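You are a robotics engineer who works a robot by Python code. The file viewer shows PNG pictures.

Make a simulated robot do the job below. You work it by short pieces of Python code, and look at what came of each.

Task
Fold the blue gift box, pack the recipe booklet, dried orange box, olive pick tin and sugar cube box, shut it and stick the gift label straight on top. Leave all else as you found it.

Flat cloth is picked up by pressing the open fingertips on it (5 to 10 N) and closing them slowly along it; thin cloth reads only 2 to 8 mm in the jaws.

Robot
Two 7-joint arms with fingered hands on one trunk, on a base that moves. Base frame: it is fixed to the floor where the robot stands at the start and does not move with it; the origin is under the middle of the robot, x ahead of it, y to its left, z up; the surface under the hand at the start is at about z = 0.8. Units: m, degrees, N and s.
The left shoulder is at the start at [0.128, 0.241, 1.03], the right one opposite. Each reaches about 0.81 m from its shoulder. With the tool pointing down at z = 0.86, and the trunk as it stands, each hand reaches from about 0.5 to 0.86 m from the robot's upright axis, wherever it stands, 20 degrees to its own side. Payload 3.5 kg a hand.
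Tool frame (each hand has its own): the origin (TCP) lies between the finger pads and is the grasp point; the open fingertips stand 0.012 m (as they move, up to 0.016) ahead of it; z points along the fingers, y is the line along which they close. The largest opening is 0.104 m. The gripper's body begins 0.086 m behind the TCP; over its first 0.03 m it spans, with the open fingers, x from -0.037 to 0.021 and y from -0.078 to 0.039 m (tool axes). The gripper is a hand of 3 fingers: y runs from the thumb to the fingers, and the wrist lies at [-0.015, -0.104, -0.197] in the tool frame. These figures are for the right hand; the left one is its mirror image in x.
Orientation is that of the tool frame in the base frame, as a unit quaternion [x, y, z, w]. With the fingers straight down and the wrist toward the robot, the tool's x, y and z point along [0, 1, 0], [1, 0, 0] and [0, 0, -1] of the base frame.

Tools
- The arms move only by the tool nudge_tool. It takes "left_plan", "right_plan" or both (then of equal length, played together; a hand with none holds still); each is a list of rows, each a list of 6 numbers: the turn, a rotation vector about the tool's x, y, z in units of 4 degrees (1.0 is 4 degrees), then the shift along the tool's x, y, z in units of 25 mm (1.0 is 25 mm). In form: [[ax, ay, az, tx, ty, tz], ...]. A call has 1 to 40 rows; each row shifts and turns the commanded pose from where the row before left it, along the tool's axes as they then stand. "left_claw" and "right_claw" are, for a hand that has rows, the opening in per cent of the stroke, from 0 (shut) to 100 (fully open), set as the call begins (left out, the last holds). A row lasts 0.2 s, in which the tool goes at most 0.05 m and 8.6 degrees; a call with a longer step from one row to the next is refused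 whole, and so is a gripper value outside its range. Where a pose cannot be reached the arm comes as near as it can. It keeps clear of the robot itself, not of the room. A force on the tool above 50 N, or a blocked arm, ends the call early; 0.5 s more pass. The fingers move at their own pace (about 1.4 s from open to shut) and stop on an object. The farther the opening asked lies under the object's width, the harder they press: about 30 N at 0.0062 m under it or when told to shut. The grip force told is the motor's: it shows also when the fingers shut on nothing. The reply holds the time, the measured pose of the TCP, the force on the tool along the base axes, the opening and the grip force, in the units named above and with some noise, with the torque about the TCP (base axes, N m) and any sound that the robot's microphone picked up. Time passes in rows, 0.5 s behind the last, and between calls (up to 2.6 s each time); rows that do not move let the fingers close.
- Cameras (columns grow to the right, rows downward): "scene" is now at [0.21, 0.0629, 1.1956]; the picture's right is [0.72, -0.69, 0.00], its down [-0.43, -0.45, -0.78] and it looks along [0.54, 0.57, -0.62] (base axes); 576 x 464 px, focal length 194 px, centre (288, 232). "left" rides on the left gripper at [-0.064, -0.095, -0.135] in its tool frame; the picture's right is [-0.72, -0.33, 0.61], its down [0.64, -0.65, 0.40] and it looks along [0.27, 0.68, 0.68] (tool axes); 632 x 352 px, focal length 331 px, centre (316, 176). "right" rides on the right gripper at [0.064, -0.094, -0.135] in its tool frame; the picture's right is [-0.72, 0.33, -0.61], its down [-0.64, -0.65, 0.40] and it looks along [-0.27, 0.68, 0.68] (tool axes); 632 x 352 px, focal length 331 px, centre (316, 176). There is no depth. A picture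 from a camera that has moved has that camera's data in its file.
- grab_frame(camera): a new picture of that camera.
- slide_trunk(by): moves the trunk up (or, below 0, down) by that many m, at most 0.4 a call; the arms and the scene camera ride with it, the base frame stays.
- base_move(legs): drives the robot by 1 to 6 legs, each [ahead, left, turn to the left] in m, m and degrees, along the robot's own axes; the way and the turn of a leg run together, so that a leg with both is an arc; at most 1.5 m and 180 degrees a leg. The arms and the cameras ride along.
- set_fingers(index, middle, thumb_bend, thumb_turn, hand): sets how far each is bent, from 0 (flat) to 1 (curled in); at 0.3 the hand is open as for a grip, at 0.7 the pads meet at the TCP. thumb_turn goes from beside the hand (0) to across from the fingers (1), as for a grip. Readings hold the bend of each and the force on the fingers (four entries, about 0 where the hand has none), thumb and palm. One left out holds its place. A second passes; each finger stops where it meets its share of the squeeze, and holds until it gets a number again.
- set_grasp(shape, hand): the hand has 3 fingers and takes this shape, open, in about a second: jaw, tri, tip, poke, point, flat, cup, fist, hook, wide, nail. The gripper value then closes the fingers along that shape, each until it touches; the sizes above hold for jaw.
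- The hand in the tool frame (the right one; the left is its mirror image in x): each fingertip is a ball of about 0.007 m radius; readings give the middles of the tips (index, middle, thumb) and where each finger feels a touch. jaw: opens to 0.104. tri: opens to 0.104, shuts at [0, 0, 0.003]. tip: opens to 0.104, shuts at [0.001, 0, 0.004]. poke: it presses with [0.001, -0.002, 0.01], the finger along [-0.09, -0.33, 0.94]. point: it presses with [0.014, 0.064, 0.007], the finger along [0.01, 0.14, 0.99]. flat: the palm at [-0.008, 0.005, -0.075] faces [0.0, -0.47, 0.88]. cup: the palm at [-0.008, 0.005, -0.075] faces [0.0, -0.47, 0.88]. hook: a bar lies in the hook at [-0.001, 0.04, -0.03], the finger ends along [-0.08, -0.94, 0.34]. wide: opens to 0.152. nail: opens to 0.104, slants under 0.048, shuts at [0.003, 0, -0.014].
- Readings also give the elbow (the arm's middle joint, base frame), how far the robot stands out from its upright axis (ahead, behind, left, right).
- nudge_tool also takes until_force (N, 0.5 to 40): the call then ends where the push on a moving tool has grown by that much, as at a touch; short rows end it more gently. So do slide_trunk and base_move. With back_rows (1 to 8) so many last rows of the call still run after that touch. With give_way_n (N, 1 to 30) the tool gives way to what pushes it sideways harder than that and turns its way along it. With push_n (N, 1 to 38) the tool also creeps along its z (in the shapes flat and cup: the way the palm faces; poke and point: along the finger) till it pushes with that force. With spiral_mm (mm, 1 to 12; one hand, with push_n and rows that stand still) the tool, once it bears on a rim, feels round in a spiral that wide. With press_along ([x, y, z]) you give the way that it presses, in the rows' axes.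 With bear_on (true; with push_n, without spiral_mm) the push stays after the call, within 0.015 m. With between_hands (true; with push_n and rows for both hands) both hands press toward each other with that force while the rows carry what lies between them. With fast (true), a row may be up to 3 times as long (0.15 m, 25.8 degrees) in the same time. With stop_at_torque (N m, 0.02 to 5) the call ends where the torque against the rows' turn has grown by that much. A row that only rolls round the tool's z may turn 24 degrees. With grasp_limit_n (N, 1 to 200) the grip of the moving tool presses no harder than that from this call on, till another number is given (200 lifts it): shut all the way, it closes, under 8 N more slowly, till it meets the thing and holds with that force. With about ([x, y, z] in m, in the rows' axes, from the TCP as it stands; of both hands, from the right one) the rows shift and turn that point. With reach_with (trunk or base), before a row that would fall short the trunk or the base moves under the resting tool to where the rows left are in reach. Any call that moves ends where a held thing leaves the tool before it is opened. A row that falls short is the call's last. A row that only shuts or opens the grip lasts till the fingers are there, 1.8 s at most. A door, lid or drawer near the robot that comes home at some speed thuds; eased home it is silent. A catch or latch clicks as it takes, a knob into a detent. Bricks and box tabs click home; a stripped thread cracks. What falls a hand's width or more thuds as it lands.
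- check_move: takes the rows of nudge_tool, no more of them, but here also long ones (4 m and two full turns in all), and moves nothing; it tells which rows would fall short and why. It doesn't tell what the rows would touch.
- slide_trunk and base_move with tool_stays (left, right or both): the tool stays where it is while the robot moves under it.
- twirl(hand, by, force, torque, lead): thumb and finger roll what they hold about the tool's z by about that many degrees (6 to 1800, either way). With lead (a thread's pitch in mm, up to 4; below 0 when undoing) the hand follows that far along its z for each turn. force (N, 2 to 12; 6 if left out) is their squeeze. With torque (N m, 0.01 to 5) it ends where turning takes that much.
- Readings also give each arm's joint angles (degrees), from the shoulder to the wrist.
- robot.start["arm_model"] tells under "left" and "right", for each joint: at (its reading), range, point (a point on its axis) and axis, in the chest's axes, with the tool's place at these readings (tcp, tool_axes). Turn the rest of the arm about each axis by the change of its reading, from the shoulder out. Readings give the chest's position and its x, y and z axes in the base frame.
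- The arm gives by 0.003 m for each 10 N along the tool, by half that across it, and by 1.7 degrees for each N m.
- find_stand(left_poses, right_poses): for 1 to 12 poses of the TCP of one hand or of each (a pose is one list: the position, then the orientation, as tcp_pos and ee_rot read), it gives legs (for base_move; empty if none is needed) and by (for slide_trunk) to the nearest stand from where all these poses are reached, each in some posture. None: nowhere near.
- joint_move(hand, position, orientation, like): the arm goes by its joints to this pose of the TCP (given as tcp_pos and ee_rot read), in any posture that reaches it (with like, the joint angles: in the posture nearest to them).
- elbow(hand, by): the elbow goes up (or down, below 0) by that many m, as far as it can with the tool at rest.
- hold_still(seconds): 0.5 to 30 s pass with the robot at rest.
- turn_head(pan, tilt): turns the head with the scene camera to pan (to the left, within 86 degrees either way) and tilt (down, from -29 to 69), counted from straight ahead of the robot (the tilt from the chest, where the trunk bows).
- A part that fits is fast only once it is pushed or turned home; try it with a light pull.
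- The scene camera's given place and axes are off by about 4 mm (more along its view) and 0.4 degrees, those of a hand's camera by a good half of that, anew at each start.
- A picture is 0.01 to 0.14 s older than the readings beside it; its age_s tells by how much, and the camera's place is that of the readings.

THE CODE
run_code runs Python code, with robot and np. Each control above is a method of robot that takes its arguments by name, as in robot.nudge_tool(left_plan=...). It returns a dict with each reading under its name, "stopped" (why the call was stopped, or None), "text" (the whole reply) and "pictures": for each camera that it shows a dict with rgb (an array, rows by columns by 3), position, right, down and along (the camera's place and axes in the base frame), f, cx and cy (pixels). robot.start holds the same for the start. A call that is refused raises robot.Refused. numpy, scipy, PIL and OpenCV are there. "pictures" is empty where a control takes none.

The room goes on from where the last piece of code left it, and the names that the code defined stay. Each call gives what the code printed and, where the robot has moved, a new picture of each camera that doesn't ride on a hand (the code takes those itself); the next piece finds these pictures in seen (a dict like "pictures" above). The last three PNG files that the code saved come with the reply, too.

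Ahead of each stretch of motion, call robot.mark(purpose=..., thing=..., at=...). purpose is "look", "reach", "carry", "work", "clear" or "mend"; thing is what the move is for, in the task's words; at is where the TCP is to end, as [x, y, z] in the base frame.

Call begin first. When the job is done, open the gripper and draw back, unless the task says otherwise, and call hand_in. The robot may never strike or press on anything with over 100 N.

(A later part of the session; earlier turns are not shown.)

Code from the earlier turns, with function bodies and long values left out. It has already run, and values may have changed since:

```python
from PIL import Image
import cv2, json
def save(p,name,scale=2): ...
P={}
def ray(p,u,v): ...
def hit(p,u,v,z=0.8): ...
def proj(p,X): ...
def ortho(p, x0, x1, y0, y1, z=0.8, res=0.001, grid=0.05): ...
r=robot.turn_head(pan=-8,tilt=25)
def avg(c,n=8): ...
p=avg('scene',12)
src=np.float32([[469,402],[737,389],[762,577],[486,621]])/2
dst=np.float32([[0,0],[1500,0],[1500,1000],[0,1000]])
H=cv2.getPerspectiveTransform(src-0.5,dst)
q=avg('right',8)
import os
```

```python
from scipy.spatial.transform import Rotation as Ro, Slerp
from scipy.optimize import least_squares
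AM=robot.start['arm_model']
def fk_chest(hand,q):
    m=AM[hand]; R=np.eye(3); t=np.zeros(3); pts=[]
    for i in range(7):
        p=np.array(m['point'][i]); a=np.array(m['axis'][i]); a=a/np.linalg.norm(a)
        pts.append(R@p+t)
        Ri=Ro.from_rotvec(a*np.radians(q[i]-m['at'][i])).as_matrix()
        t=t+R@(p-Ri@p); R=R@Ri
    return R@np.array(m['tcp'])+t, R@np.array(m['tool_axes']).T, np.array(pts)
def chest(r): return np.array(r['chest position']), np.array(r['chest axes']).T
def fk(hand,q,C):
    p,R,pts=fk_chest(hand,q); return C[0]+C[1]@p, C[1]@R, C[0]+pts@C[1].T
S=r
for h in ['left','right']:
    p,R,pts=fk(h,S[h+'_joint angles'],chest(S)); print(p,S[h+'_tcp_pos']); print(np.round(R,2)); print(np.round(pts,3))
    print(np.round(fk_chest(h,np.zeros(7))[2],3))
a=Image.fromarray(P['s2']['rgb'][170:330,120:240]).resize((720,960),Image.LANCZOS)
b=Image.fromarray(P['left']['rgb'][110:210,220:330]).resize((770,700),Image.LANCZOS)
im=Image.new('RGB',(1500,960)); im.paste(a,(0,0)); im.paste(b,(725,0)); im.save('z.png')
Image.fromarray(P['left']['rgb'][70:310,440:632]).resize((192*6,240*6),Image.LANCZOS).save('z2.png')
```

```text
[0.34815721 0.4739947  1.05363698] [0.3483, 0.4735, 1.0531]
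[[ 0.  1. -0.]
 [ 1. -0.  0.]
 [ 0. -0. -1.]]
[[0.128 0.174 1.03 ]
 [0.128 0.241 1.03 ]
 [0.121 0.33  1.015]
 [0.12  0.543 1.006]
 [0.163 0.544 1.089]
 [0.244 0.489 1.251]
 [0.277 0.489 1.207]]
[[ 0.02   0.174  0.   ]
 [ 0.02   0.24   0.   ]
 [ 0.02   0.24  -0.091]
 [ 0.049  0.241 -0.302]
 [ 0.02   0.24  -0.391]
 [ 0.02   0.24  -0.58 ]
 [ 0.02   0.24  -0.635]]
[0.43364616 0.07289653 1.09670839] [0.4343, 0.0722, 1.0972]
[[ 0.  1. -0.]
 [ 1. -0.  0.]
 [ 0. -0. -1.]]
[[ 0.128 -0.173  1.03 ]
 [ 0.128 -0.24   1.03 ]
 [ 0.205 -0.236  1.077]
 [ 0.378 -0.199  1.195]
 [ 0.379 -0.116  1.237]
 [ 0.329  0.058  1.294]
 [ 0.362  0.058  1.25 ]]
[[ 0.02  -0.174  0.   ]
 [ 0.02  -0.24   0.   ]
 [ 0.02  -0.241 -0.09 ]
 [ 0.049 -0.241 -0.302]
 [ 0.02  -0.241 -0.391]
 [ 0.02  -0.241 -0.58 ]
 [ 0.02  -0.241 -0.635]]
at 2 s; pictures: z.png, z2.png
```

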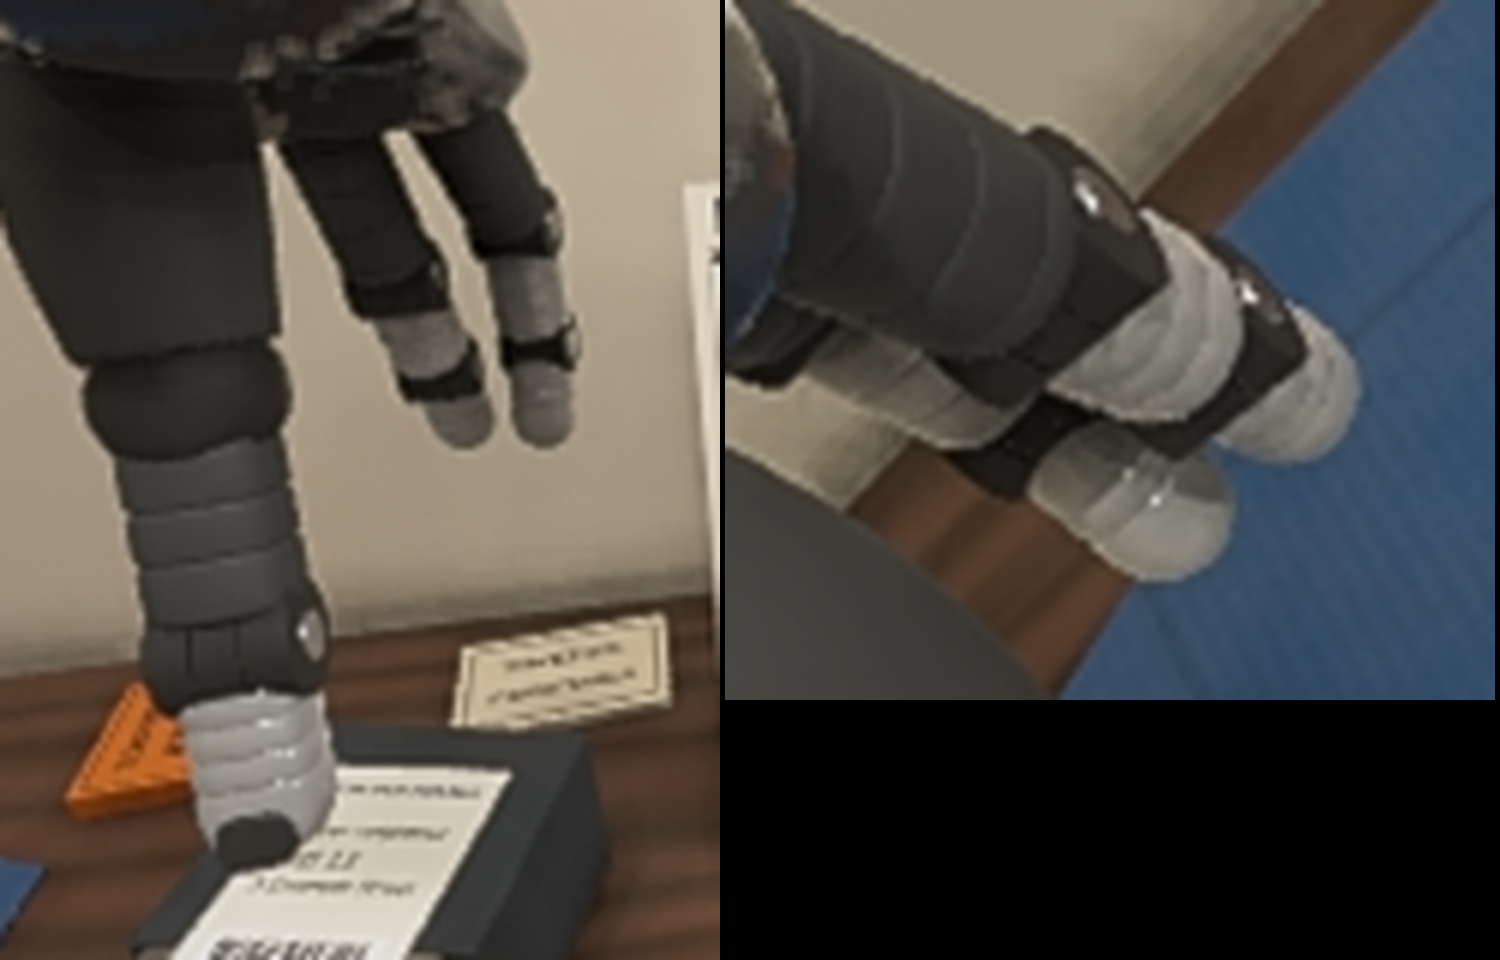

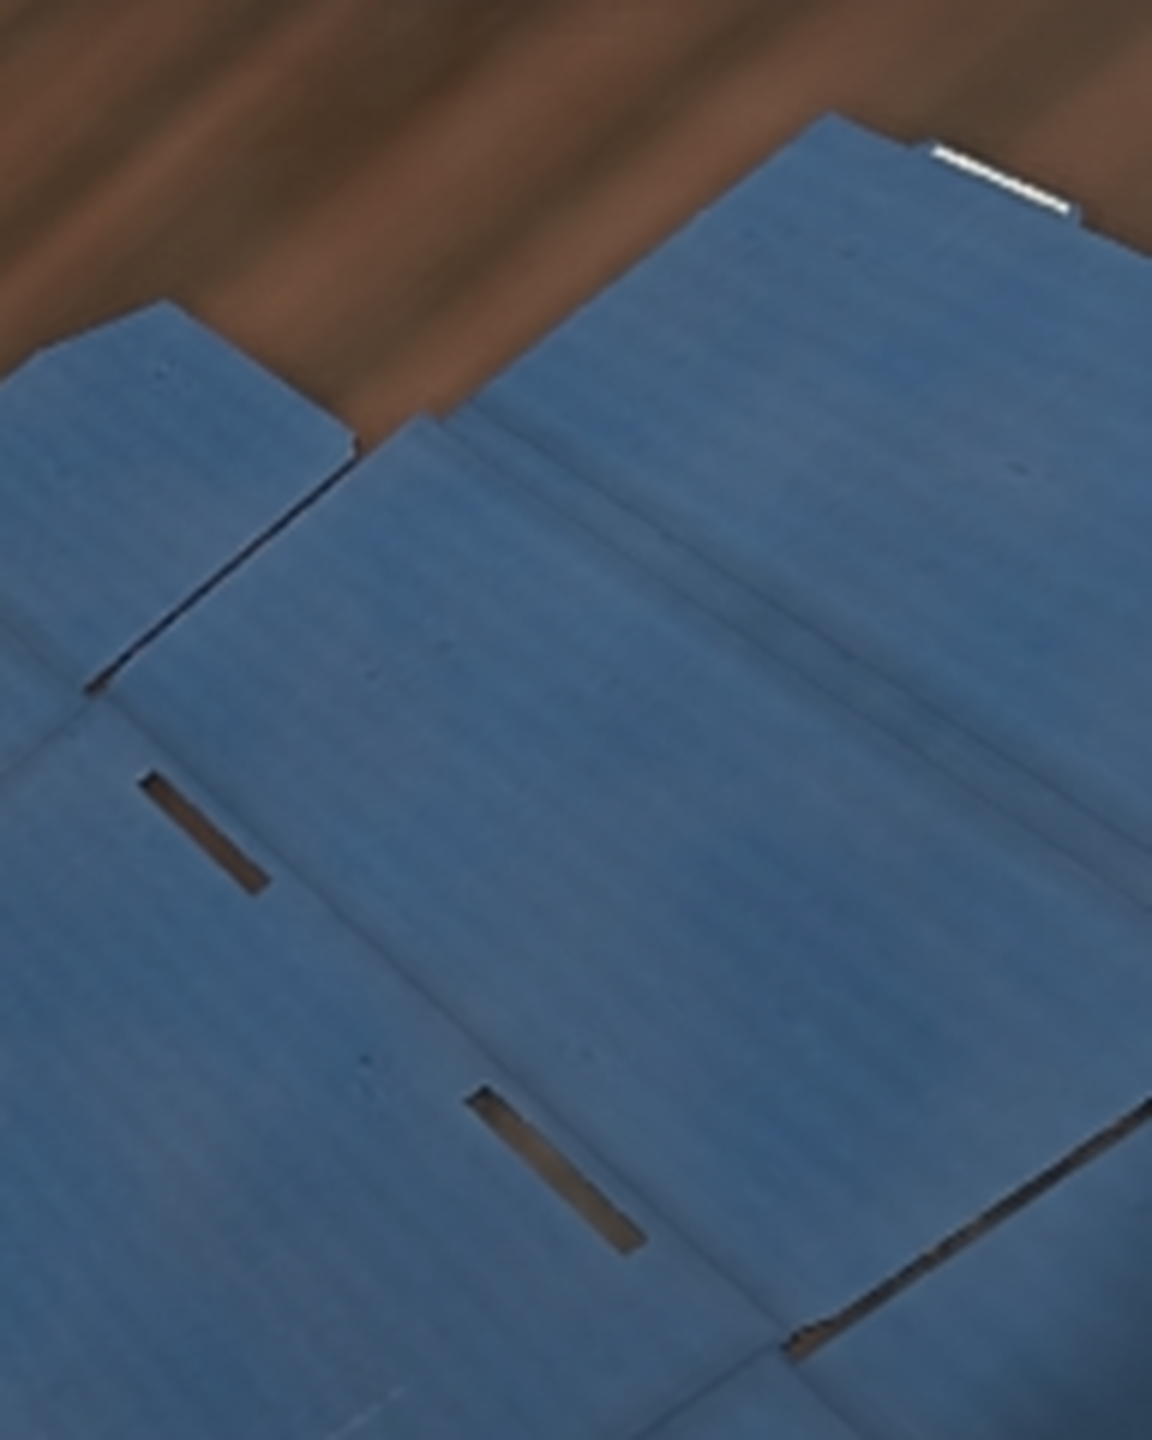

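```python
np.set_printoptions(precision=4,suppress=True,linewidth=150)
L=P['left']
def hz(X,Y,z=0.802): return hit(L,440+X/6,70+Y/6,z)
c1=hz(95,695); c2=hz(790,1345); print(c1,c2,np.degrees(np.arctan2(*(c1-c2)[1::-1])),np.linalg.norm(c1-c2))
def orthoF(p,o,th,a0,a1,b0,b1,z,res=0.0005,grid=0.02):
    A=np.arange(a1,a0,-res); B=np.arange(b1,b0,-res)
    AA,BB=np.meshgrid(A,B,indexing='ij'); c,s=np.cos(np.radians(th)),np.sin(np.radians(th))
    Pw=np.stack([o[0]+c*AA-s*BB,o[1]+s*AA+c*BB,np.full_like(AA,z)],-1)
    uv=proj(p,Pw).astype(np.float32); uv[((Pw-p['position'])@p['along'])<=0]=-1000
    im=np.ascontiguousarray(cv2.remap(np.asarray(p['rgb']).astype(np.uint8),uv[...,0]-0.5,uv[...,1]-0.5,cv2.INTER_CUBIC))
    if grid:
        for x in np.arange(np.ceil(a0/grid)*grid,a1,grid):
            rr=int(round((a1-x)/res)); cv2.putText(im,'%d'%round(x*1000),(2,rr+4),0,0.4,(255,255,0),1)
            for y in np.arange(np.ceil(b0/grid)*grid,b1,grid):
                cc=int(round((b1-y)/res)); cv2.drawMarker(im,(cc,rr),(255,255,0),cv2.MARKER_CROSS,3,1)
        for y in np.arange(np.ceil(b0/grid)*grid,b1,grid):
            cc=int(round((b1-y)/res)); cv2.putText(im,'%d'%round(y*1000),(cc-12,12),0,0.35,(255,255,0),1)
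    return im
def boost(p,g=1.8):
    q=dict(p); x=np.asarray(p['rgb'],float); b=cv2.GaussianBlur(x,(0,0),4); q['rgb']=np.clip(b*1.2+(x-b)*g*1.5,0,255).astype(np.uint8); return q
O0=np.array([0.3055,0.514]); TH0=3.7
Image.fromarray(orthoF(boost(L),O0,TH0,-0.03,0.48,-0.31,0.2,0.802,0.0004)).save('o1.png')
Image.fromarray(orthoF(boost(P['scene'],1.2),O0,TH0,-0.14,0.52,-0.42,0.38,0.802,0.0006)).save('o2.png')
```

```text
[0.4674 0.4036 0.802 ] [0.3123 0.3928 0.802 ] 4.009283450201412 0.15547670482229253
at 2 s; pictures: o1.png, o2.png
```

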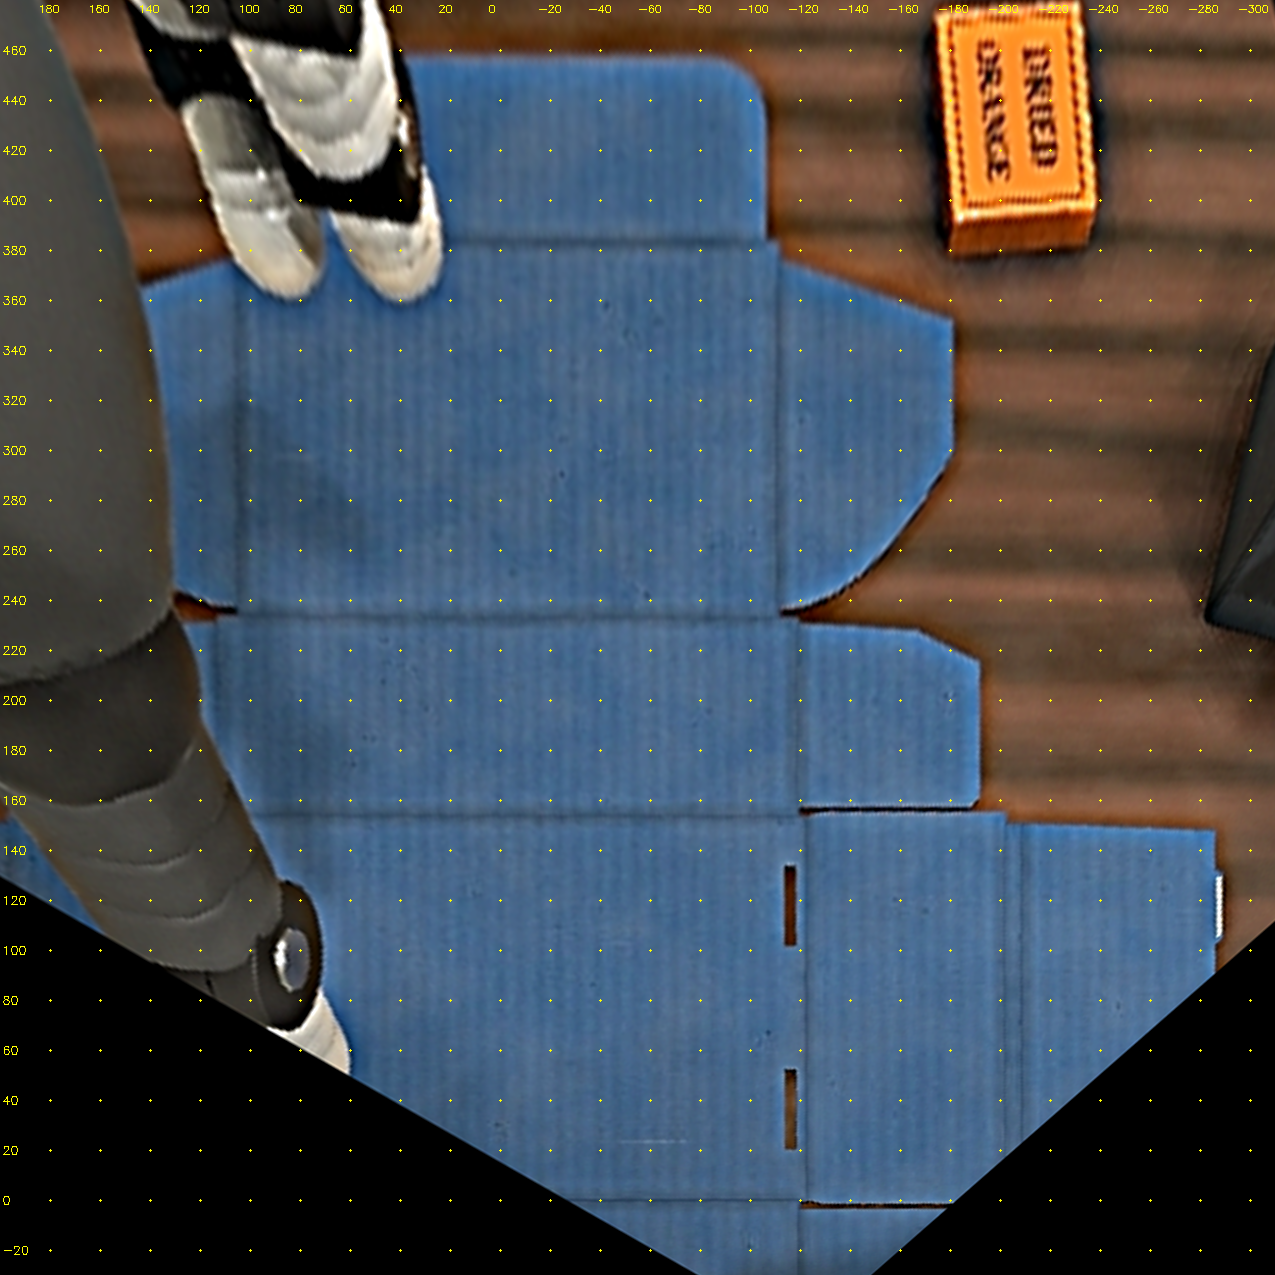

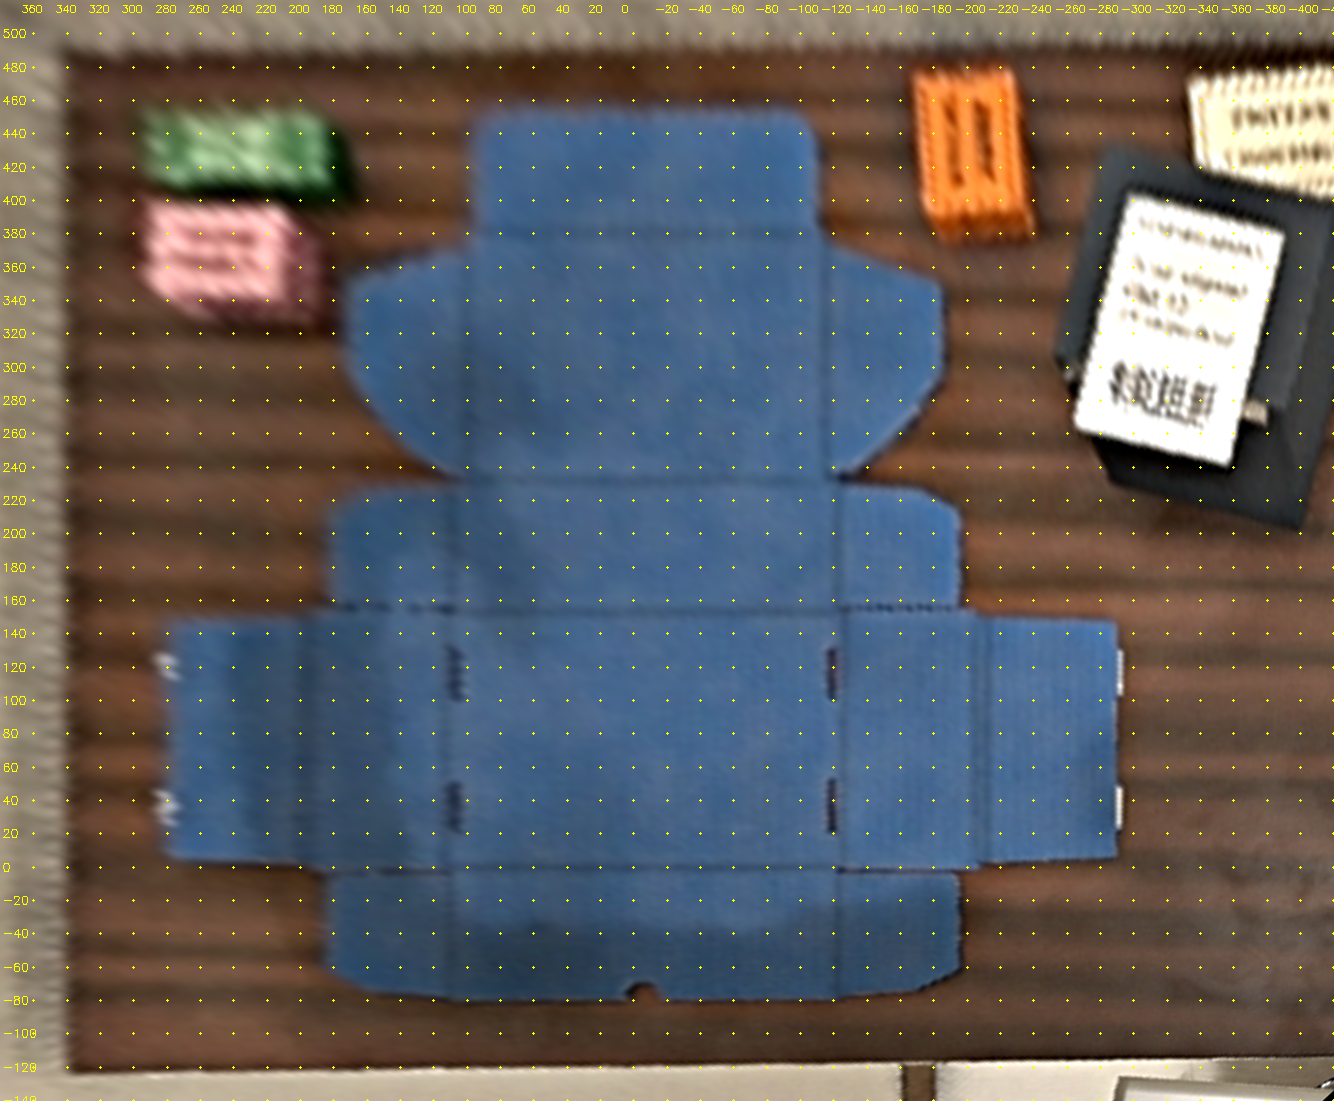

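```python
def pose(r,h): return np.array(r[h+'_tcp_pos']), Ro.from_quat(r[h+'_ee_rot']).as_matrix()
def plane_view(p,o,ex,ey,u0,u1,v0,v1,res=0.0004,grid=0.02):
    U=np.arange(u0,u1,res); V=np.arange(v0,v1,res); VV,UU=np.meshgrid(V,U,indexing='ij')
    Pw=o+UU[...,None]*ex+VV[...,None]*ey
    uv=proj(p,Pw).astype(np.float32); uv[((Pw-p['position'])@p['along'])<=0]=-1000
    im=np.ascontiguousarray(cv2.remap(np.asarray(p['rgb']).astype(np.uint8),uv[...,0]-0.5,uv[...,1]-0.5,cv2.INTER_CUBIC))
    for v in np.arange(np.ceil(v0/grid)*grid,v1,grid):
        rr=int(round((v-v0)/res)); cv2.putText(im,'%d'%round(v*1000),(2,rr+4),0,0.4,(255,0,0),1)
        for u in np.arange(np.ceil(u0/grid)*grid,u1,grid):
            cv2.drawMarker(im,(int(round((u-u0)/res)),rr),(255,0,0),cv2.MARKER_CROSS,4,1)
    for u in np.arange(np.ceil(u0/grid)*grid,u1,grid):
        cv2.putText(im,'%d'%round(u*1000),(int(round((u-u0)/res))-12,12),0,0.4,(255,0,0),1)
    return im
p0,R0=pose(robot.start,'left')
Image.fromarray(plane_view(P['scene'],p0,R0[:,1],R0[:,2],-0.22,0.12,-0.28,0.04,0.0003)).save('o1.png')
p0,R0=pose(robot.start,'right')
Image.fromarray(plane_view(P['s2'],p0-0.06*R0[:,1],-R0[:,0],R0[:,2],-0.12,0.1,-0.2,0.04,0.0003)).save('o2.png')
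rr=robot.check_move(left_plan=[[0,0,0,0,0,8]])
print(rr)
```

```text
{'stopped': None, 'text': 'every row is in reach\nleft fingertips at the last pose, as now bent (base frame): [[0.406, 0.467, 0.851], [0.407, 0.484, 0.85], [0.289, 0.473, 0.852]]', 'every row is in reach': '', 'left fingertips at the last pose, as now bent (base frame)': [[0.406, 0.467, 0.851], [0.407, 0.484, 0.85], [0.289, 0.473, 0.852]], 'pictures': {}}
at 2 s; pictures: scene, o1.png, o2.png
```

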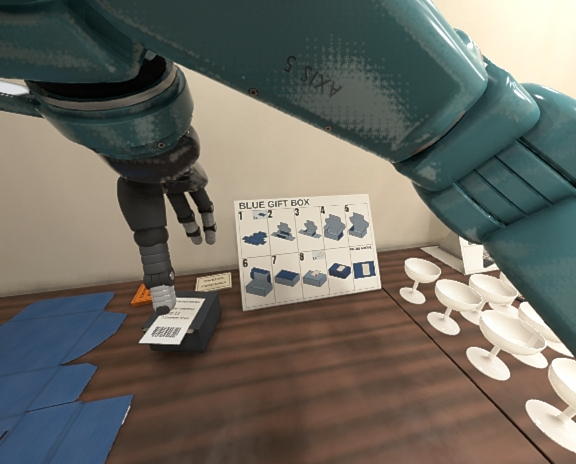

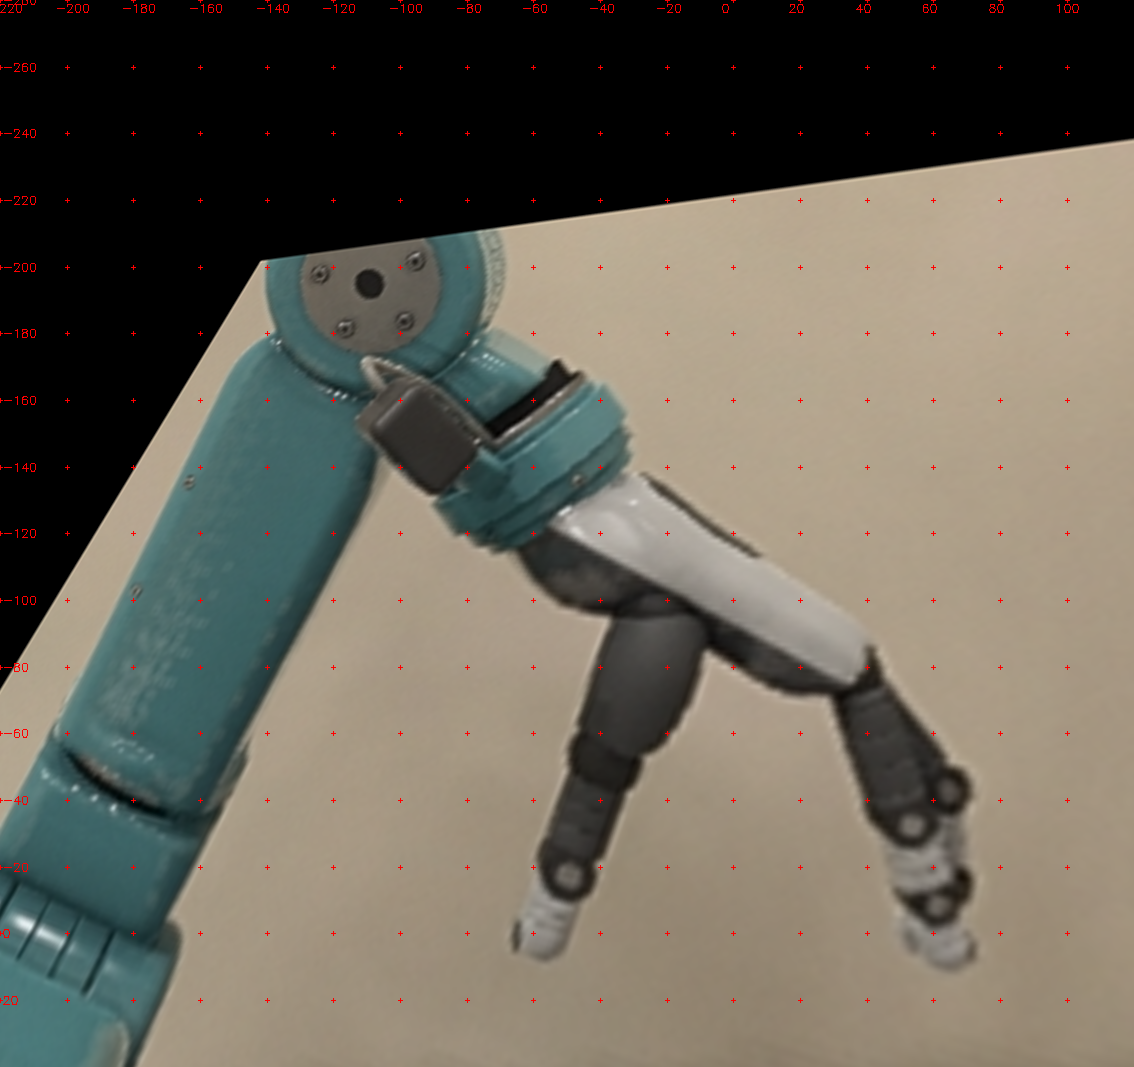

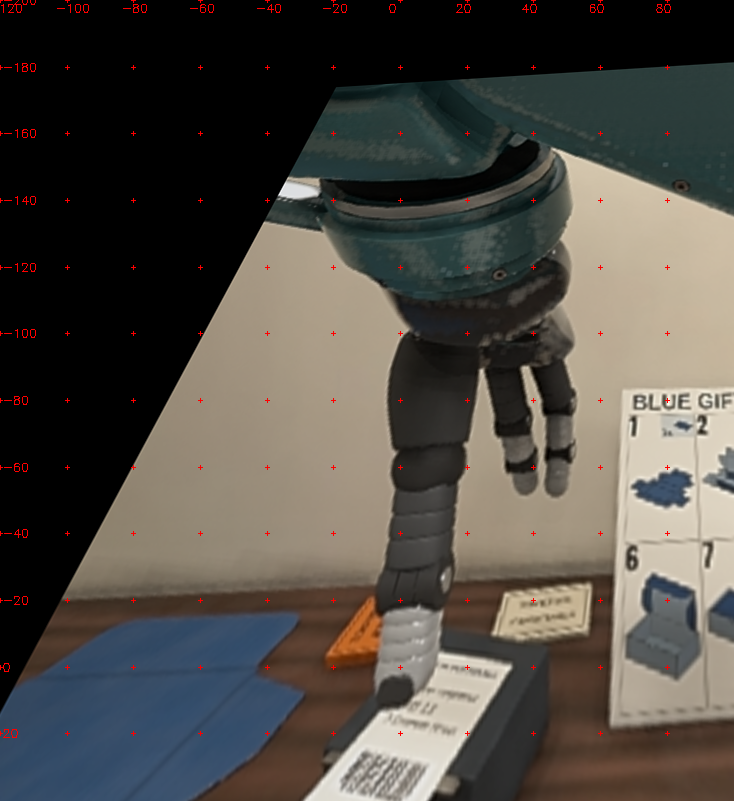

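```python
RT=Ro.from_euler('z',TH0,degrees=True).as_matrix(); OT=np.array([O0[0],O0[1],0.8])
def T2W(v): return OT+RT@np.asarray(v,float)
def W2T(v): return (np.asarray(v,float)-OT)@RT
def show(r,hands=('left','right'),full=False):
    global S
    S=r
    print('t',r.get('time_s'),'stopped:',r['stopped'])
    for h in hands:
        p,R=pose(r,h); Rt=RT.T@R
        print(h,'T',np.round(W2T(p)*1000,1),'y',np.round(Rt[:,1],2),'z',np.round(Rt[:,2],2),'F',np.round(np.array(r[h+'_ft_force'])@RT,1),'w',r[h+'_gripper_width'],'gf',r[h+'_gripper_force'],'ff',r[h+'_finger forces'])
        print('   q',r[h+'_joint angles'],'elbowT',np.round(W2T(r[h+'_elbow'])*1000),'tipsT',np.round(W2T(p+np.array(r[h+'_fingertips'])@R.T)*1000,1).tolist())
    known=set(robot.start.keys())
    for k,v in r.items():
        if k not in known: print('   *',k,v)
    if full: print({k:r[k] for k in ['trunk travel left (down, up)','robot x, y, heading','stands out','chest position','chest axes','head pan, tilt']})
tgt=T2W([-0.53,-0.33,0]); print(tgt)
robot.mark(purpose='reach',thing='blue gift box',at=[0.13,0.64,1.2])
r=robot.base_move(legs=[[float(tgt[0]),float(tgt[1]),3.5]]); show(r,full=True)
r=robot.slide_trunk(by=0.14); show(r,full=True)
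r=robot.turn_head(pan=15,tilt=48); show(r,(),full=True)
```

```text
[-0.2021  0.1505  0.8   ]
t 3.7 stopped: None
left T [-183.7  136.2  255.3] y [ 1. -0.  0.] z [ 0.  0. -1.] F [-0.4  0.8  0.2] w 0.1037 gf 0.0 ff [0.0, 0.1, 0.0, 0.0, 0.1, 0.0]
   q [-4.5, 79.8, 85.2, 117.2, 97.4, -115.2, 18.8] elbowT [-410.  206.  207.] tipsT [[-126.0, 129.7, 252.4], [-125.2, 147.1, 251.9], [-241.9, 136.7, 253.7]]
right T [ -99.8 -264.7  296.7] y [ 1. -0.  0.] z [ 0.  0. -1.] F [ 0.3  0.1 -0.2] w 0.1037 gf 0.0 ff [0.0, 0.0, 0.1, 0.0, 0.1, 0.0]
   q [138.8, -2.7, -66.8, 91.5, -95.6, 113.5, -88.1] elbowT [-158. -537.  395.] tipsT [[-42.0, -258.8, 293.7], [-40.7, -276.0, 292.4], [-158.5, -264.5, 294.6]]
{'trunk travel left (down, up)': [-0.13, 0.624], 'robot x, y, heading': [-0.2058, 0.1463, 3.6], 'stands out': [0.51, 0.24, 0.601, 0.299], 'chest position': [-0.0991, 0.1515, 1.0358], 'chest axes': [[0.9516, 0.0575, -0.3018], [-0.0604, 0.9982, -0.0002], [0.3012, 0.0184, 0.9534]], 'head pan, tilt': [-7.9, 25.0]}
t 6.0 stopped: None
left T [-182.7  136.8  393.8] y [ 1.   -0.01  0.  ] z [ 0. -0. -1.] F [ 0.  -0.8  0.2] w 0.1036 gf 0.0 ff [0.0, 0.1, 0.0, 0.0, 0.1, 0.0]
   q [15.8, 82.8, 49.3, 112.3, 91.4, -109.8, 18.0] elbowT [-438.  206.  359.] tipsT [[-125.0, 130.2, 391.1], [-124.1, 147.6, 390.5], [-240.8, 137.3, 392.0]]
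right T [ -99.  -266.3  435.7] y [ 1. -0. -0.] z [-0. -0. -1.] F [-0.8  0.8  0.1] w 0.1037 gf 0.1 ff [0.1, 0.1, 0.0, 0.0, 0.1, 0.0]
   q [133.2, -0.7, -76.3, 83.3, -94.0, 103.3, -96.8] elbowT [-213. -546.  548.] tipsT [[-41.2, -260.3, 432.4], [-39.9, -277.5, 431.2], [-157.7, -266.1, 433.9]]
{'trunk travel left (down, up)': [-0.27, 0.484], 'robot x, y, heading': [-0.2062, 0.1467, 3.6], 'stands out': [0.511, 0.24, 0.603, 0.297], 'chest position': [-0.1499, 0.148, 1.1753], 'chest axes': [[0.9863, 0.0596, -0.1536], [-0.0603, 0.9982, 0.0], [0.1533, 0.0093, 0.9881]], 'head pan, tilt': [-7.9, 25.0]}
t 7.3 stopped: None
{'trunk travel left (down, up)': [-0.27, 0.484], 'robot x, y, heading': [-0.2063, 0.1467, 3.6], 'stands out': [0.51, 0.24, 0.603, 0.297], 'chest position': [-0.1514, 0.1482, 1.176], 'chest axes': [[0.9864, 0.0596, -0.153], [-0.0603, 0.9982, 0.0], [0.1528, 0.0092, 0.9882]], 'head pan, tilt': [15.0, 47.9]}
at 7 s; pictures: scene
```

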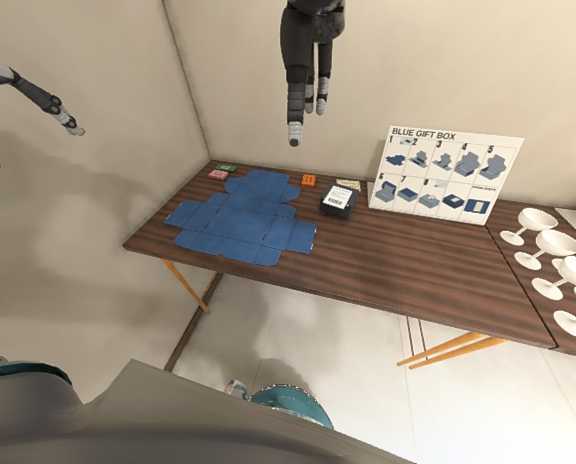

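```python
def rod(a,th):
    K=np.array([[0,-a[2],a[1]],[a[2],0,-a[0]],[-a[1],a[0],0]]); return np.eye(3)+np.sin(th)*K+(1-np.cos(th))*K@K
AMN={h:dict(P=np.array(AM[h]['point']),A=np.array(AM[h]['axis'])/np.linalg.norm(AM[h]['axis'],axis=1)[:,None],at=np.array(AM[h]['at']),rg=np.array(AM[h]['range']),tcp=np.array(AM[h]['tcp']),Rt=Ro.from_matrix(np.array(AM[h]['tool_axes']).T).as_matrix()) for h in AM}
def chestT(r=None):
    r=r or S; c,R=chest(r); return W2T(c), RT.T@Ro.from_matrix(R).as_matrix()
def fkT(h,q,C):
    m=AMN[h]; R=C[1].copy(); t=C[0].copy(); pts=[]; ax=[]
    for i in range(7):
        p=m['P'][i]; pts.append(R@p+t); ax.append(R@m['A'][i])
        Ri=rod(m['A'][i],np.radians(q[i]-m['at'][i])); t=t+R@(p-Ri@p); R=R@Ri
    return R@m['tcp']+t, R@m['Rt'], np.array(pts), np.array(ax)
def ik(h,p,R,q0,C,it=60,qpref=None,wp=0.0):
    q=np.array(q0,float); rg=AMN[h]['rg']; mid=rg.mean(1); hw=(rg[:,1]-rg[:,0])/2
    for k in range(it):
        pp,RR,pts,ax=fkT(h,q,C)
        e=np.r_[p-pp,0.3*Ro.from_matrix(R@RR.T).as_rotvec()]
        J=np.vstack([np.cross(ax,pp-pts).T,0.3*ax.T])
        W=1/(1+ (np.abs(q-mid)/hw)**16*30)
        Jp=(W[:,None]*J.T)@np.linalg.inv(J@(W[:,None]*J.T)+1e-5*np.eye(6))
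        dq=Jp@e
        if wp and k<it-8:
            g=-((q-mid)/hw)**7*0.5+(np.radians(np.array(qpref)-q)*0.2 if qpref is not None else 0)
            dq=dq+wp*(np.eye(7)-Jp@J)@g
        dq=dq*min(1,0.3/max(1e-9,np.abs(dq).max()))
        q=np.clip(q+np.degrees(dq),rg[:,0],rg[:,1])
        if not wp and np.linalg.norm(e)<2e-4: break
    pp,RR,pts,ax=fkT(h,q,C)
    return q,np.linalg.norm(p-pp)+0.3*np.linalg.norm(Ro.from_matrix(R@RR.T).as_rotvec()),pts
def iks(h,p,R,C,n=14,seed=0):
    rng=np.random.default_rng(seed); rg=AMN[h]['rg']; out=[]
    for i in range(n):
        q0=rng.uniform(rg[:,0]*0.8,rg[:,1]*0.8); q0[:4]=[rng.uniform(0,60),rng.uniform(10,60),rng.uniform(-40,40),80]
        q,e,pts=ik(h,p,R,q0,C,60,wp=0.5)
        if e<0.002 and not any(np.abs(q-o[0]).max()<20 for o in out): out.append((q,pts))
    return out
def Ryz(y,z):
    z=np.array(z,float); z/=np.linalg.norm(z); y=np.array(y,float); y-=z*(y@z); y/=np.linalg.norm(y); return np.stack([np.cross(y,z),y,z],1)
def Rx(d): return rod(np.array([1.,0,0]),np.radians(d))
def Ry(d): return rod(np.array([0,1.,0]),np.radians(d))
def Rz(d): return rod(np.array([0,0,1.]),np.radians(d))
RD=Ryz([1,0,0],[0,0,-1])
def cur(h,r=None):
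    p,R=pose(r or S,h); return W2T(p),RT.T@R
def mm(*v): return np.array(v,float).ravel()/1000
P['s3']=avg('scene',8)
Image.fromarray(orthoF(P['s3'],O0,TH0,-0.2,0.52,-0.95,0.38,0.8,0.001,0.05)).save('o1.png')
# table edge points in the pictures
def edge_pts(p,bs,a0=-0.15,a1=-0.09,z=0.0):
    out=[]
    g=np.asarray(p['rgb'],np.float32).mean(2)
    for b in bs:
        A=np.arange(a0,a1,0.0005); X=np.array([T2W([a,b,z]) for a in A]); uv=proj(p,X).astype(np.float32)
        if uv.min()<1 or uv[:,0].max()>g.shape[1]-1 or uv[:,1].max()>g.shape[0]-1: continue
        v=cv2.remap(g,uv[None,:,0]-0.5,uv[None,:,1]-0.5,cv2.INTER_LINEAR)[0]
        d=np.convolve(np.diff(v),np.ones(5),'same'); i=np.argmin(d); out.append((round(b*1000),round((A[i]+0.00025)*1000,1),round(float(d[i]))))
    return out
print(edge_pts(P['scene'],np.arange(0.3,-0.42,-0.06)))
print(edge_pts(P['s3'],np.arange(0.3,-0.9,-0.1)))
Image.fromarray(P['s3']['rgb'][230:380,110:576]).resize((466*3,450),Image.LANCZOS).save('z.png')
```

```text
[(300, np.float64(-123.7), -39), (240, np.float64(-122.7), -49), (180, np.float64(-122.7), -53), (120, np.float64(-119.7), -74), (60, np.float64(-119.7), -62), (0, np.float64(-119.7), -60), (-60, np.float64(-118.7), -68), (-120, np.float64(-117.7), -79), (-180, np.float64(-116.7), -49), (-240, np.float64(-116.2), -121), (-300, np.float64(-115.2), -123), (-360, np.float64(-114.2), -66)]
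[(300, np.float64(-134.2), -33), (200, np.float64(-133.2), -41), (100, np.float64(-131.7), -32), (0, np.float64(-131.2), -32), (-100, np.float64(-130.2), -32), (-200, np.float64(-128.7), -45), (-300, np.float64(-127.7), -69), (-400, np.float64(-128.2), -61), (-500, np.float64(-127.2), -58), (-600, np.float64(-124.2), -25), (-700, np.float64(-123.7), -74), (-800, np.float64(-123.2), -60)]
at 7 s; pictures: o1.png, z.png
```

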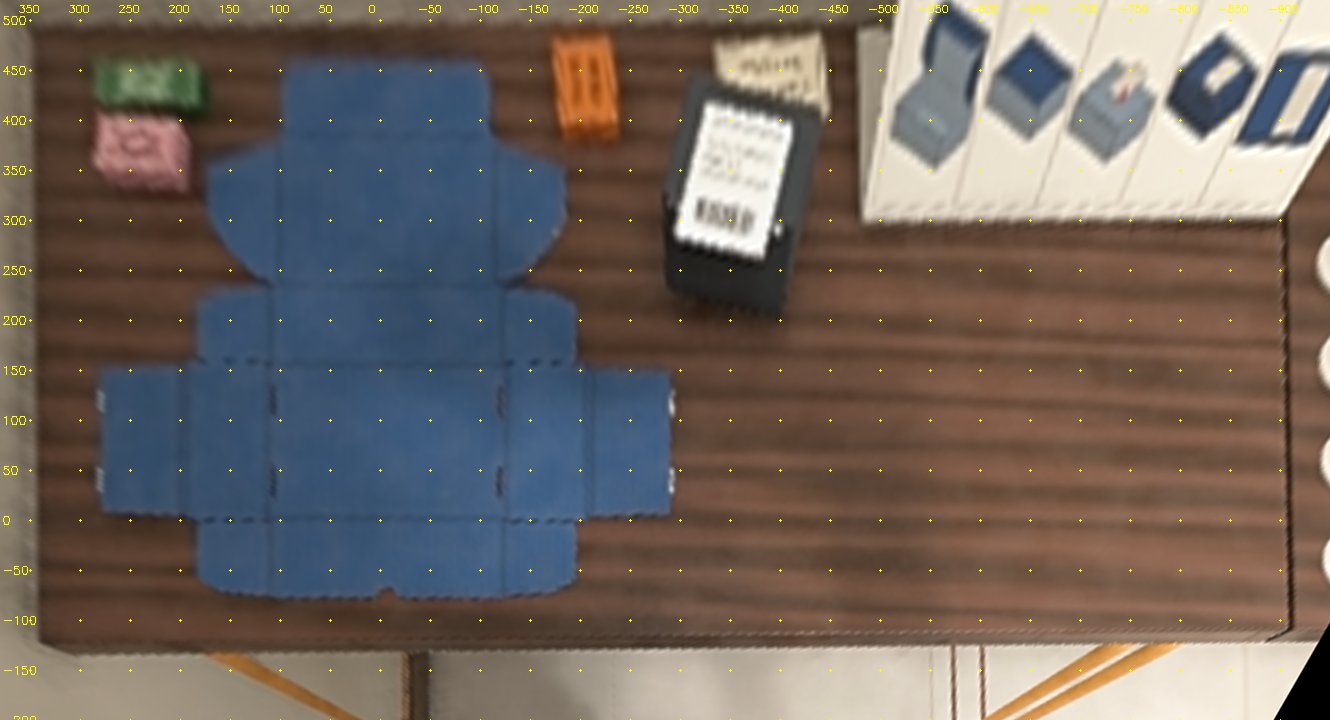

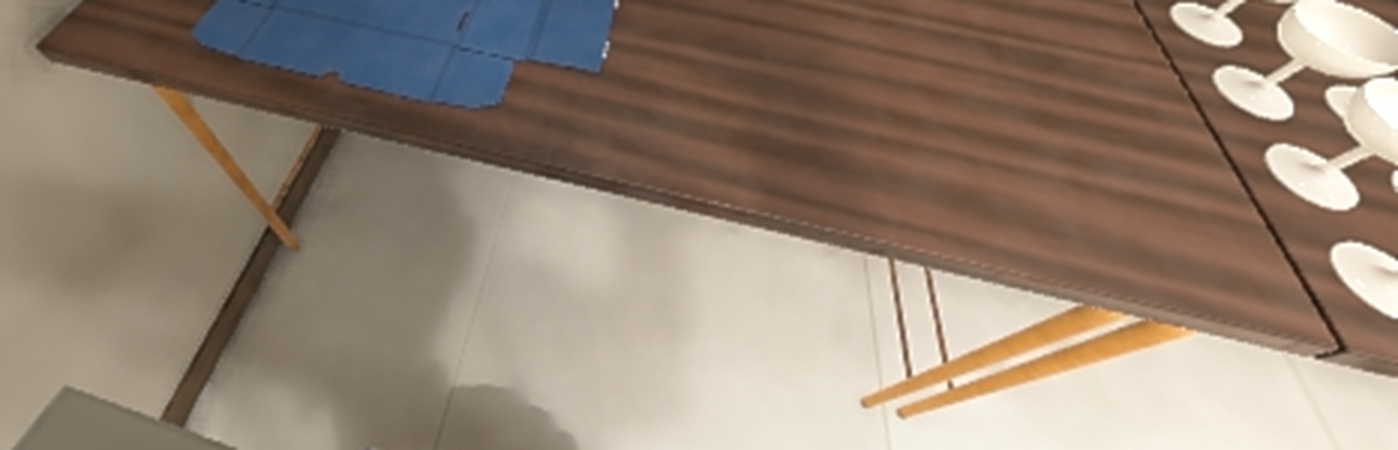

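```python
def baseT(r=None):
    r=r or S; x,y,h=r['robot x, y, heading']; return W2T([x,y,0.8]),h-TH0
def moved(da,db,dh):
    c,R=chestT(); b,h=baseT(); Z=Rz(dh); return b+np.array([da,db,0])+Z@(c-b), Z@R
BOX=dict(o=mm(-159,-153,0),th=0.7)
def B(*v): return BOX['o']+Rz(BOX['th'])@mm(*v)
def BR(R): return Rz(BOX['th'])@R
def toB(p): return (np.asarray(p)-BOX['o'])@Rz(BOX['th'])*1000
TIPF={'right':mm(-2.5,58.5,3.5),'left':mm(2.5,58.5,3.5)}
def lidpose(th,b=-135,rho=135,off=8):
    keys=[0,45,90,125]
    Rs=[Ryz([0,0,-1],[0.40,0.86,-0.31]),Ryz([0.64,0,-0.77],[-0.02,1,0.08]),Ryz([1,0,-0.15],[-0.12,1,-0.25]),Ryz([1,0,0.2],[-0.05,1,-0.35])]
    R=BR(Slerp(keys,Ro.from_matrix(Rs))([np.clip(th,0,125)]).as_matrix()[0])
    t=np.radians(th); tip=B(154+rho*np.cos(t)+off*np.sin(t),b,1+rho*np.sin(t)-off*np.cos(t))
    return tip-R@TIPF['right'],R
for dh in [0,15]:
    C=moved(0,0,dh); print('heading',dh)
    p,R=lidpose(7)
    for q,pts in iks('right',p,R,C):
        print('R',np.round(q),'elbow',np.round(pts[3]*1000))
        for th in [25,45,70,90,120]:
            q,e,pts=ik('right',*lidpose(th),q,C); 
            if th in(45,120): print('     ',th,np.round(q),round(e,3),np.round(pts[3]*1000))
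    for nm,p,R in [('start',mm(38,-3,13),RD),('end',B(38,0,13),RD),('see',B(38,0,13),Ry(-20)@RD)]:
        for q,pts in iks('left',p,R,C,8): print('L',nm,np.round(q),'elbow',np.round(pts[3]*1000))
```

```text
heading 0
R [ 63.  -3. -38.  47.  53. -62. 132.] elbow [-204. -544.  216.]
      45 [ 47.  12. -34.  76.  75. -52.  87.] 0.0 [-257. -622.  153.]
      120 [ 20.  29. -44. 120.  41. -26.  63.] 0.0 [-390. -707.  109.]
R [  73.    4.  -67.   47. -102.   51.  -42.] elbow [-184. -573.  249.]
      45 [ 59.  23. -60.  76. -86.  35. -91.] 0.0 [-230. -670.  200.]
      120 [  28.   35.  -54.  120. -154.   20.  -97.] 0.0 [-361. -732.  133.]
R [ 84.   6. -96.  47. -74.  38. -43.] elbow [-169. -580.  291.]
      45 [ 69.  26. -77.  76. -69.  24. -95.] 0.0 [-212. -685.  239.]
      120 [  29.   36.  -55.  120. -155.   20.  -94.] 0.0 [-359. -734.  135.]
L start [ 51. -23.  54.  94. 162.  79. 128.] elbow [-254. -192.  172.]
L start [ 41.  49. -37.  94.  38. -62.  31.] elbow [-325.  119.  205.]
L start [ 81.  59. -97.  94.  46. -43.  57.] elbow [-287.  148.  315.]
L start [ 31.   9.  11.  94.  12. -81. -10.] elbow [-321.  -42.  108.]
L start [  80.   59.  -95.   94. -134.   44. -124.] elbow [-289.  148.  312.]
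L end [ 34.  48. -56. 132.  14. -85.  66.] elbow [-350.  111.  179.]
L end [ 16.  34. -34. 132.   7. -89.  46.] elbow [-402.   60.  119.]
L end [  4.   7. -13. 132.  -4. -90.  15.] elbow [-457.  -64.   72.]
L end [  93.   48. -122.  132. -159.   73.  -74.] elbow [-242.  113.  334.]
L see [  7.  42. -43. 135. -21. -71.  62.] elbow [-445.   92.  135.]
L see [ -8.  23. -24. 135. -19. -63.  38.] elbow [-512.   14.   95.]
heading 15
R [ 44.   2.  -4.  76.  31. -81. 129.] elbow [-210. -505.  142.]
      45 [ 28.  10.  -1.  95.  60. -68.  87.] 0.0 [-265. -568.  102.]
      120 [ -8.  19. -11. 131.  51. -36.  39.] 0.0 [-434. -652.   90.]
R [  62.   31.  -58.   76. -112.   53.  -25.] elbow [-148. -620.  221.]
      45 [ 50.  47. -56.  95. -91.  25. -78.] 0.0 [-194. -706.  217.]
      120 [   0.   41.  -28.  131. -158.   20.  -99.] 0.0 [-362. -732.  135.]
R [ 83.  35. -96.  76. -92.  33. -19.] elbow [-118. -629.  299.]
      45 [  96.   48. -122.   95. -109.  -11.  -32.] 0.0 [-135. -693.  348.]
      120 [   1.   42.  -29.  131. -160.   20.  -95.] 0.0 [-358. -735.  137.]
L start [ 57.  26. -50.  75.  37. -61.  22.] elbow [-337.   83.  201.]
L start [ 82.  33. -95.  75.  54. -43.  44.] elbow [-311.  118.  294.]
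L start [ 45.   7. -14.  75.  16. -72.  -2.] elbow [-338.   -5.  146.]
L start [  90.   32. -107.   76. -122.   37. -130.] elbow [-301.  116.  322.]
L end [  7. -23. -12. 119. 163.  84. 165.] elbow [-474. -198.   97.]
L end [ 47.  31. -66. 119.  17. -83.  57.] elbow [-385.   88.  165.]
L end [ 19.   7. -32. 119.  -1. -89.  20.] elbow [-455.  -44.   80.]
L end [  95.   28. -120.  119. -151.   65.  -80.] elbow [-287.  103.  339.]
L see [ 21.  29. -53. 125. -14. -67.  51.] elbow [-480.   57.  108.]
L see [  2.   8. -30. 125. -13. -60.  19.] elbow [-539.  -57.   72.]
at 7 s; pictures: none, as the robot has not moved
```

```python
from scipy.interpolate import PchipInterpolator
from scipy.spatial.transform import RotationSpline
def dense(start,wps,smooth=True):
    ps=np.array([start[0]]+[w[0] for w in wps]); Rs=Ro.from_matrix(np.array([start[1]]+[w[1] for w in wps]))
    d=np.maximum(np.linalg.norm(np.diff(ps,axis=0),axis=1),0.25*(Rs[:-1].inv()*Rs[1:]).magnitude())+1e-6
    s=np.r_[0,np.cumsum(d)]; u=np.linspace(0,s[-1],400)
    pp=PchipInterpolator(s,ps)(u) if smooth and len(ps)>2 else np.stack([np.interp(u,s,ps[:,i]) for i in range(3)],1)
    return pp,Slerp(s,Rs)(u)
def sample(start,wps,v=0.03,w=7.5,n=None,smooth=True,ease=True):
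    pp,RR=dense(start,wps,smooth)
    c=np.maximum(np.linalg.norm(np.diff(pp,axis=0),axis=1)/v,np.degrees((RR[:-1].inv()*RR[1:]).magnitude())/w)+1e-9
    c=np.r_[0,np.cumsum(c)]
    if n is None: n=int(np.ceil(c[-1]+(1 if ease and c[-1]>2 else 0))); n=max(n,1)
    wt=np.ones(n)
    if ease and n>3: wt[0]=0.55; wt[-1]=0.45
    t=np.cumsum(wt)/wt.sum()*c[-1]; idx=np.clip(np.interp(t,c,np.arange(len(c))),0,len(c)-1)
    P_=np.stack([np.interp(idx,np.arange(len(c)),pp[:,i]) for i in range(3)],1)
    R_=Slerp(np.arange(len(c)),RR)(idx).as_matrix()
    return list(zip(P_,R_))
def torows(start,poses):
    rows=[]; p,R=start
    for p2,R2 in poses:
        rows.append([float(x) for x in np.r_[np.degrees(Ro.from_matrix(R.T@R2).as_rotvec())/4,R.T@(p2-p)/0.025]]); p,R=p2,R2
    return rows
CMD={}
def start_of(h): return CMD.get(h) or cur(h)
def simq(h,poses):
    q=np.array(S[h+'_joint angles']); C=chestT(); worst=0; out=[]
    for p,R in poses:
        q,e,pts=ik(h,p,R,q,C,20); worst=max(worst,e); out.append((q.copy(),pts))
    print(h,'model: err %.4f'%worst,'q',np.round(q),'elbow',np.round(pts[3]*1000),'wrist',np.round(pts[5]*1000))
    return out
def go(left=None,right=None,v=0.03,w=7.5,n=None,lc=None,rc=None,dry=False,smooth=True,ease=True,hold=0,keep=(),quiet=False,mark=None,**kw):
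    W={h:x for h,x in (('left',left),('right',right)) if x is not None}
    if n is None: n=max(len(sample(start_of(h),W[h],v,w,None,smooth,ease)) for h in W)
    args={}; ends={}
    for h in W:
        ps=sample(start_of(h),W[h],v,w,n,smooth,ease); ends[h]=ps[-1]
        args[h+'_plan']=torows(start_of(h),ps)+[[0.]*6]*hold
        if dry: simq(h,ps)
    ck=robot.check_move(**args)
    if dry or not ck['text'].startswith('every row'):
        print('CHECK',n,'rows:',ck['text'])
        if not dry: raise RuntimeError('out of reach')
        return
    if lc is not None: args['left_claw']=lc
    if rc is not None: args['right_claw']=rc
    if mark: robot.mark(purpose=mark[0],thing=mark[1],at=[float(x) for x in T2W(ends[mark[2] if len(mark)>2 else list(W)[-1]][0])])
    r=robot.nudge_tool(**args,**kw)
    for h in W:
        if h in keep and not r['stopped']: CMD[h]=ends[h]
        else: CMD.pop(h,None)
    if quiet:
        global S; S=r
        if r['stopped']: print('stopped',r['stopped'])
    else: show(r,tuple(W))
    return r
def jm(h,p,R,like,mark):
    robot.mark(purpose=mark[0],thing=mark[1],at=[float(x) for x in T2W(p)])
    r=robot.joint_move(hand=h,position=[float(x) for x in T2W(p)],orientation=[float(x) for x in Ro.from_matrix(RT@R).as_quat()],like=[float(x) for x in like]); CMD.pop(h,None); show(r,(h,)); return r
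def pic(c,name=None,n=3,scale=2):
    p=avg(c,n); P[c]=p
    if name: save(p,name,scale)
    return p
ph=mm(30,-3,110)
q,e,pts=ik('left',ph,RD,[41,40,-30,94,30,-70,25],chestT()); print(q,e,pts[3])
r=jm('left',ph,RD,q,('reach','blue gift box'))
p=pic('left','l.png')
Image.fromarray(orthoF(boost(p,1),O0,TH0,-0.1,0.5,-0.3,0.35,0.802,0.0006)).save('o1.png')
```

```text
[ 42.9581  46.7489 -23.4554 103.5641  40.912  -80.5608  26.4472] 5.107640130656446e-11 [-0.3154  0.1161  0.2098]
t 9.8 stopped: None
left T [ 29.8  -2.2 110.4] y [1. 0. 0.] z [ 0. -0. -1.] F [ 0.2 -0.3  0.2] w 0.1037 gf 0.0 ff [0.1, 0.0, 0.0, 0.0, 0.0, 0.0]
   q [42.2, 45.9, -22.1, 103.9, 40.1, -81.3, 25.9] elbowT [-315.  115.  208.] tipsT [[87.5, -8.4, 107.7], [88.3, 9.0, 107.2], [-28.4, -2.1, 108.6]]
at 10 s; pictures: scene, l.png, o1.png
```

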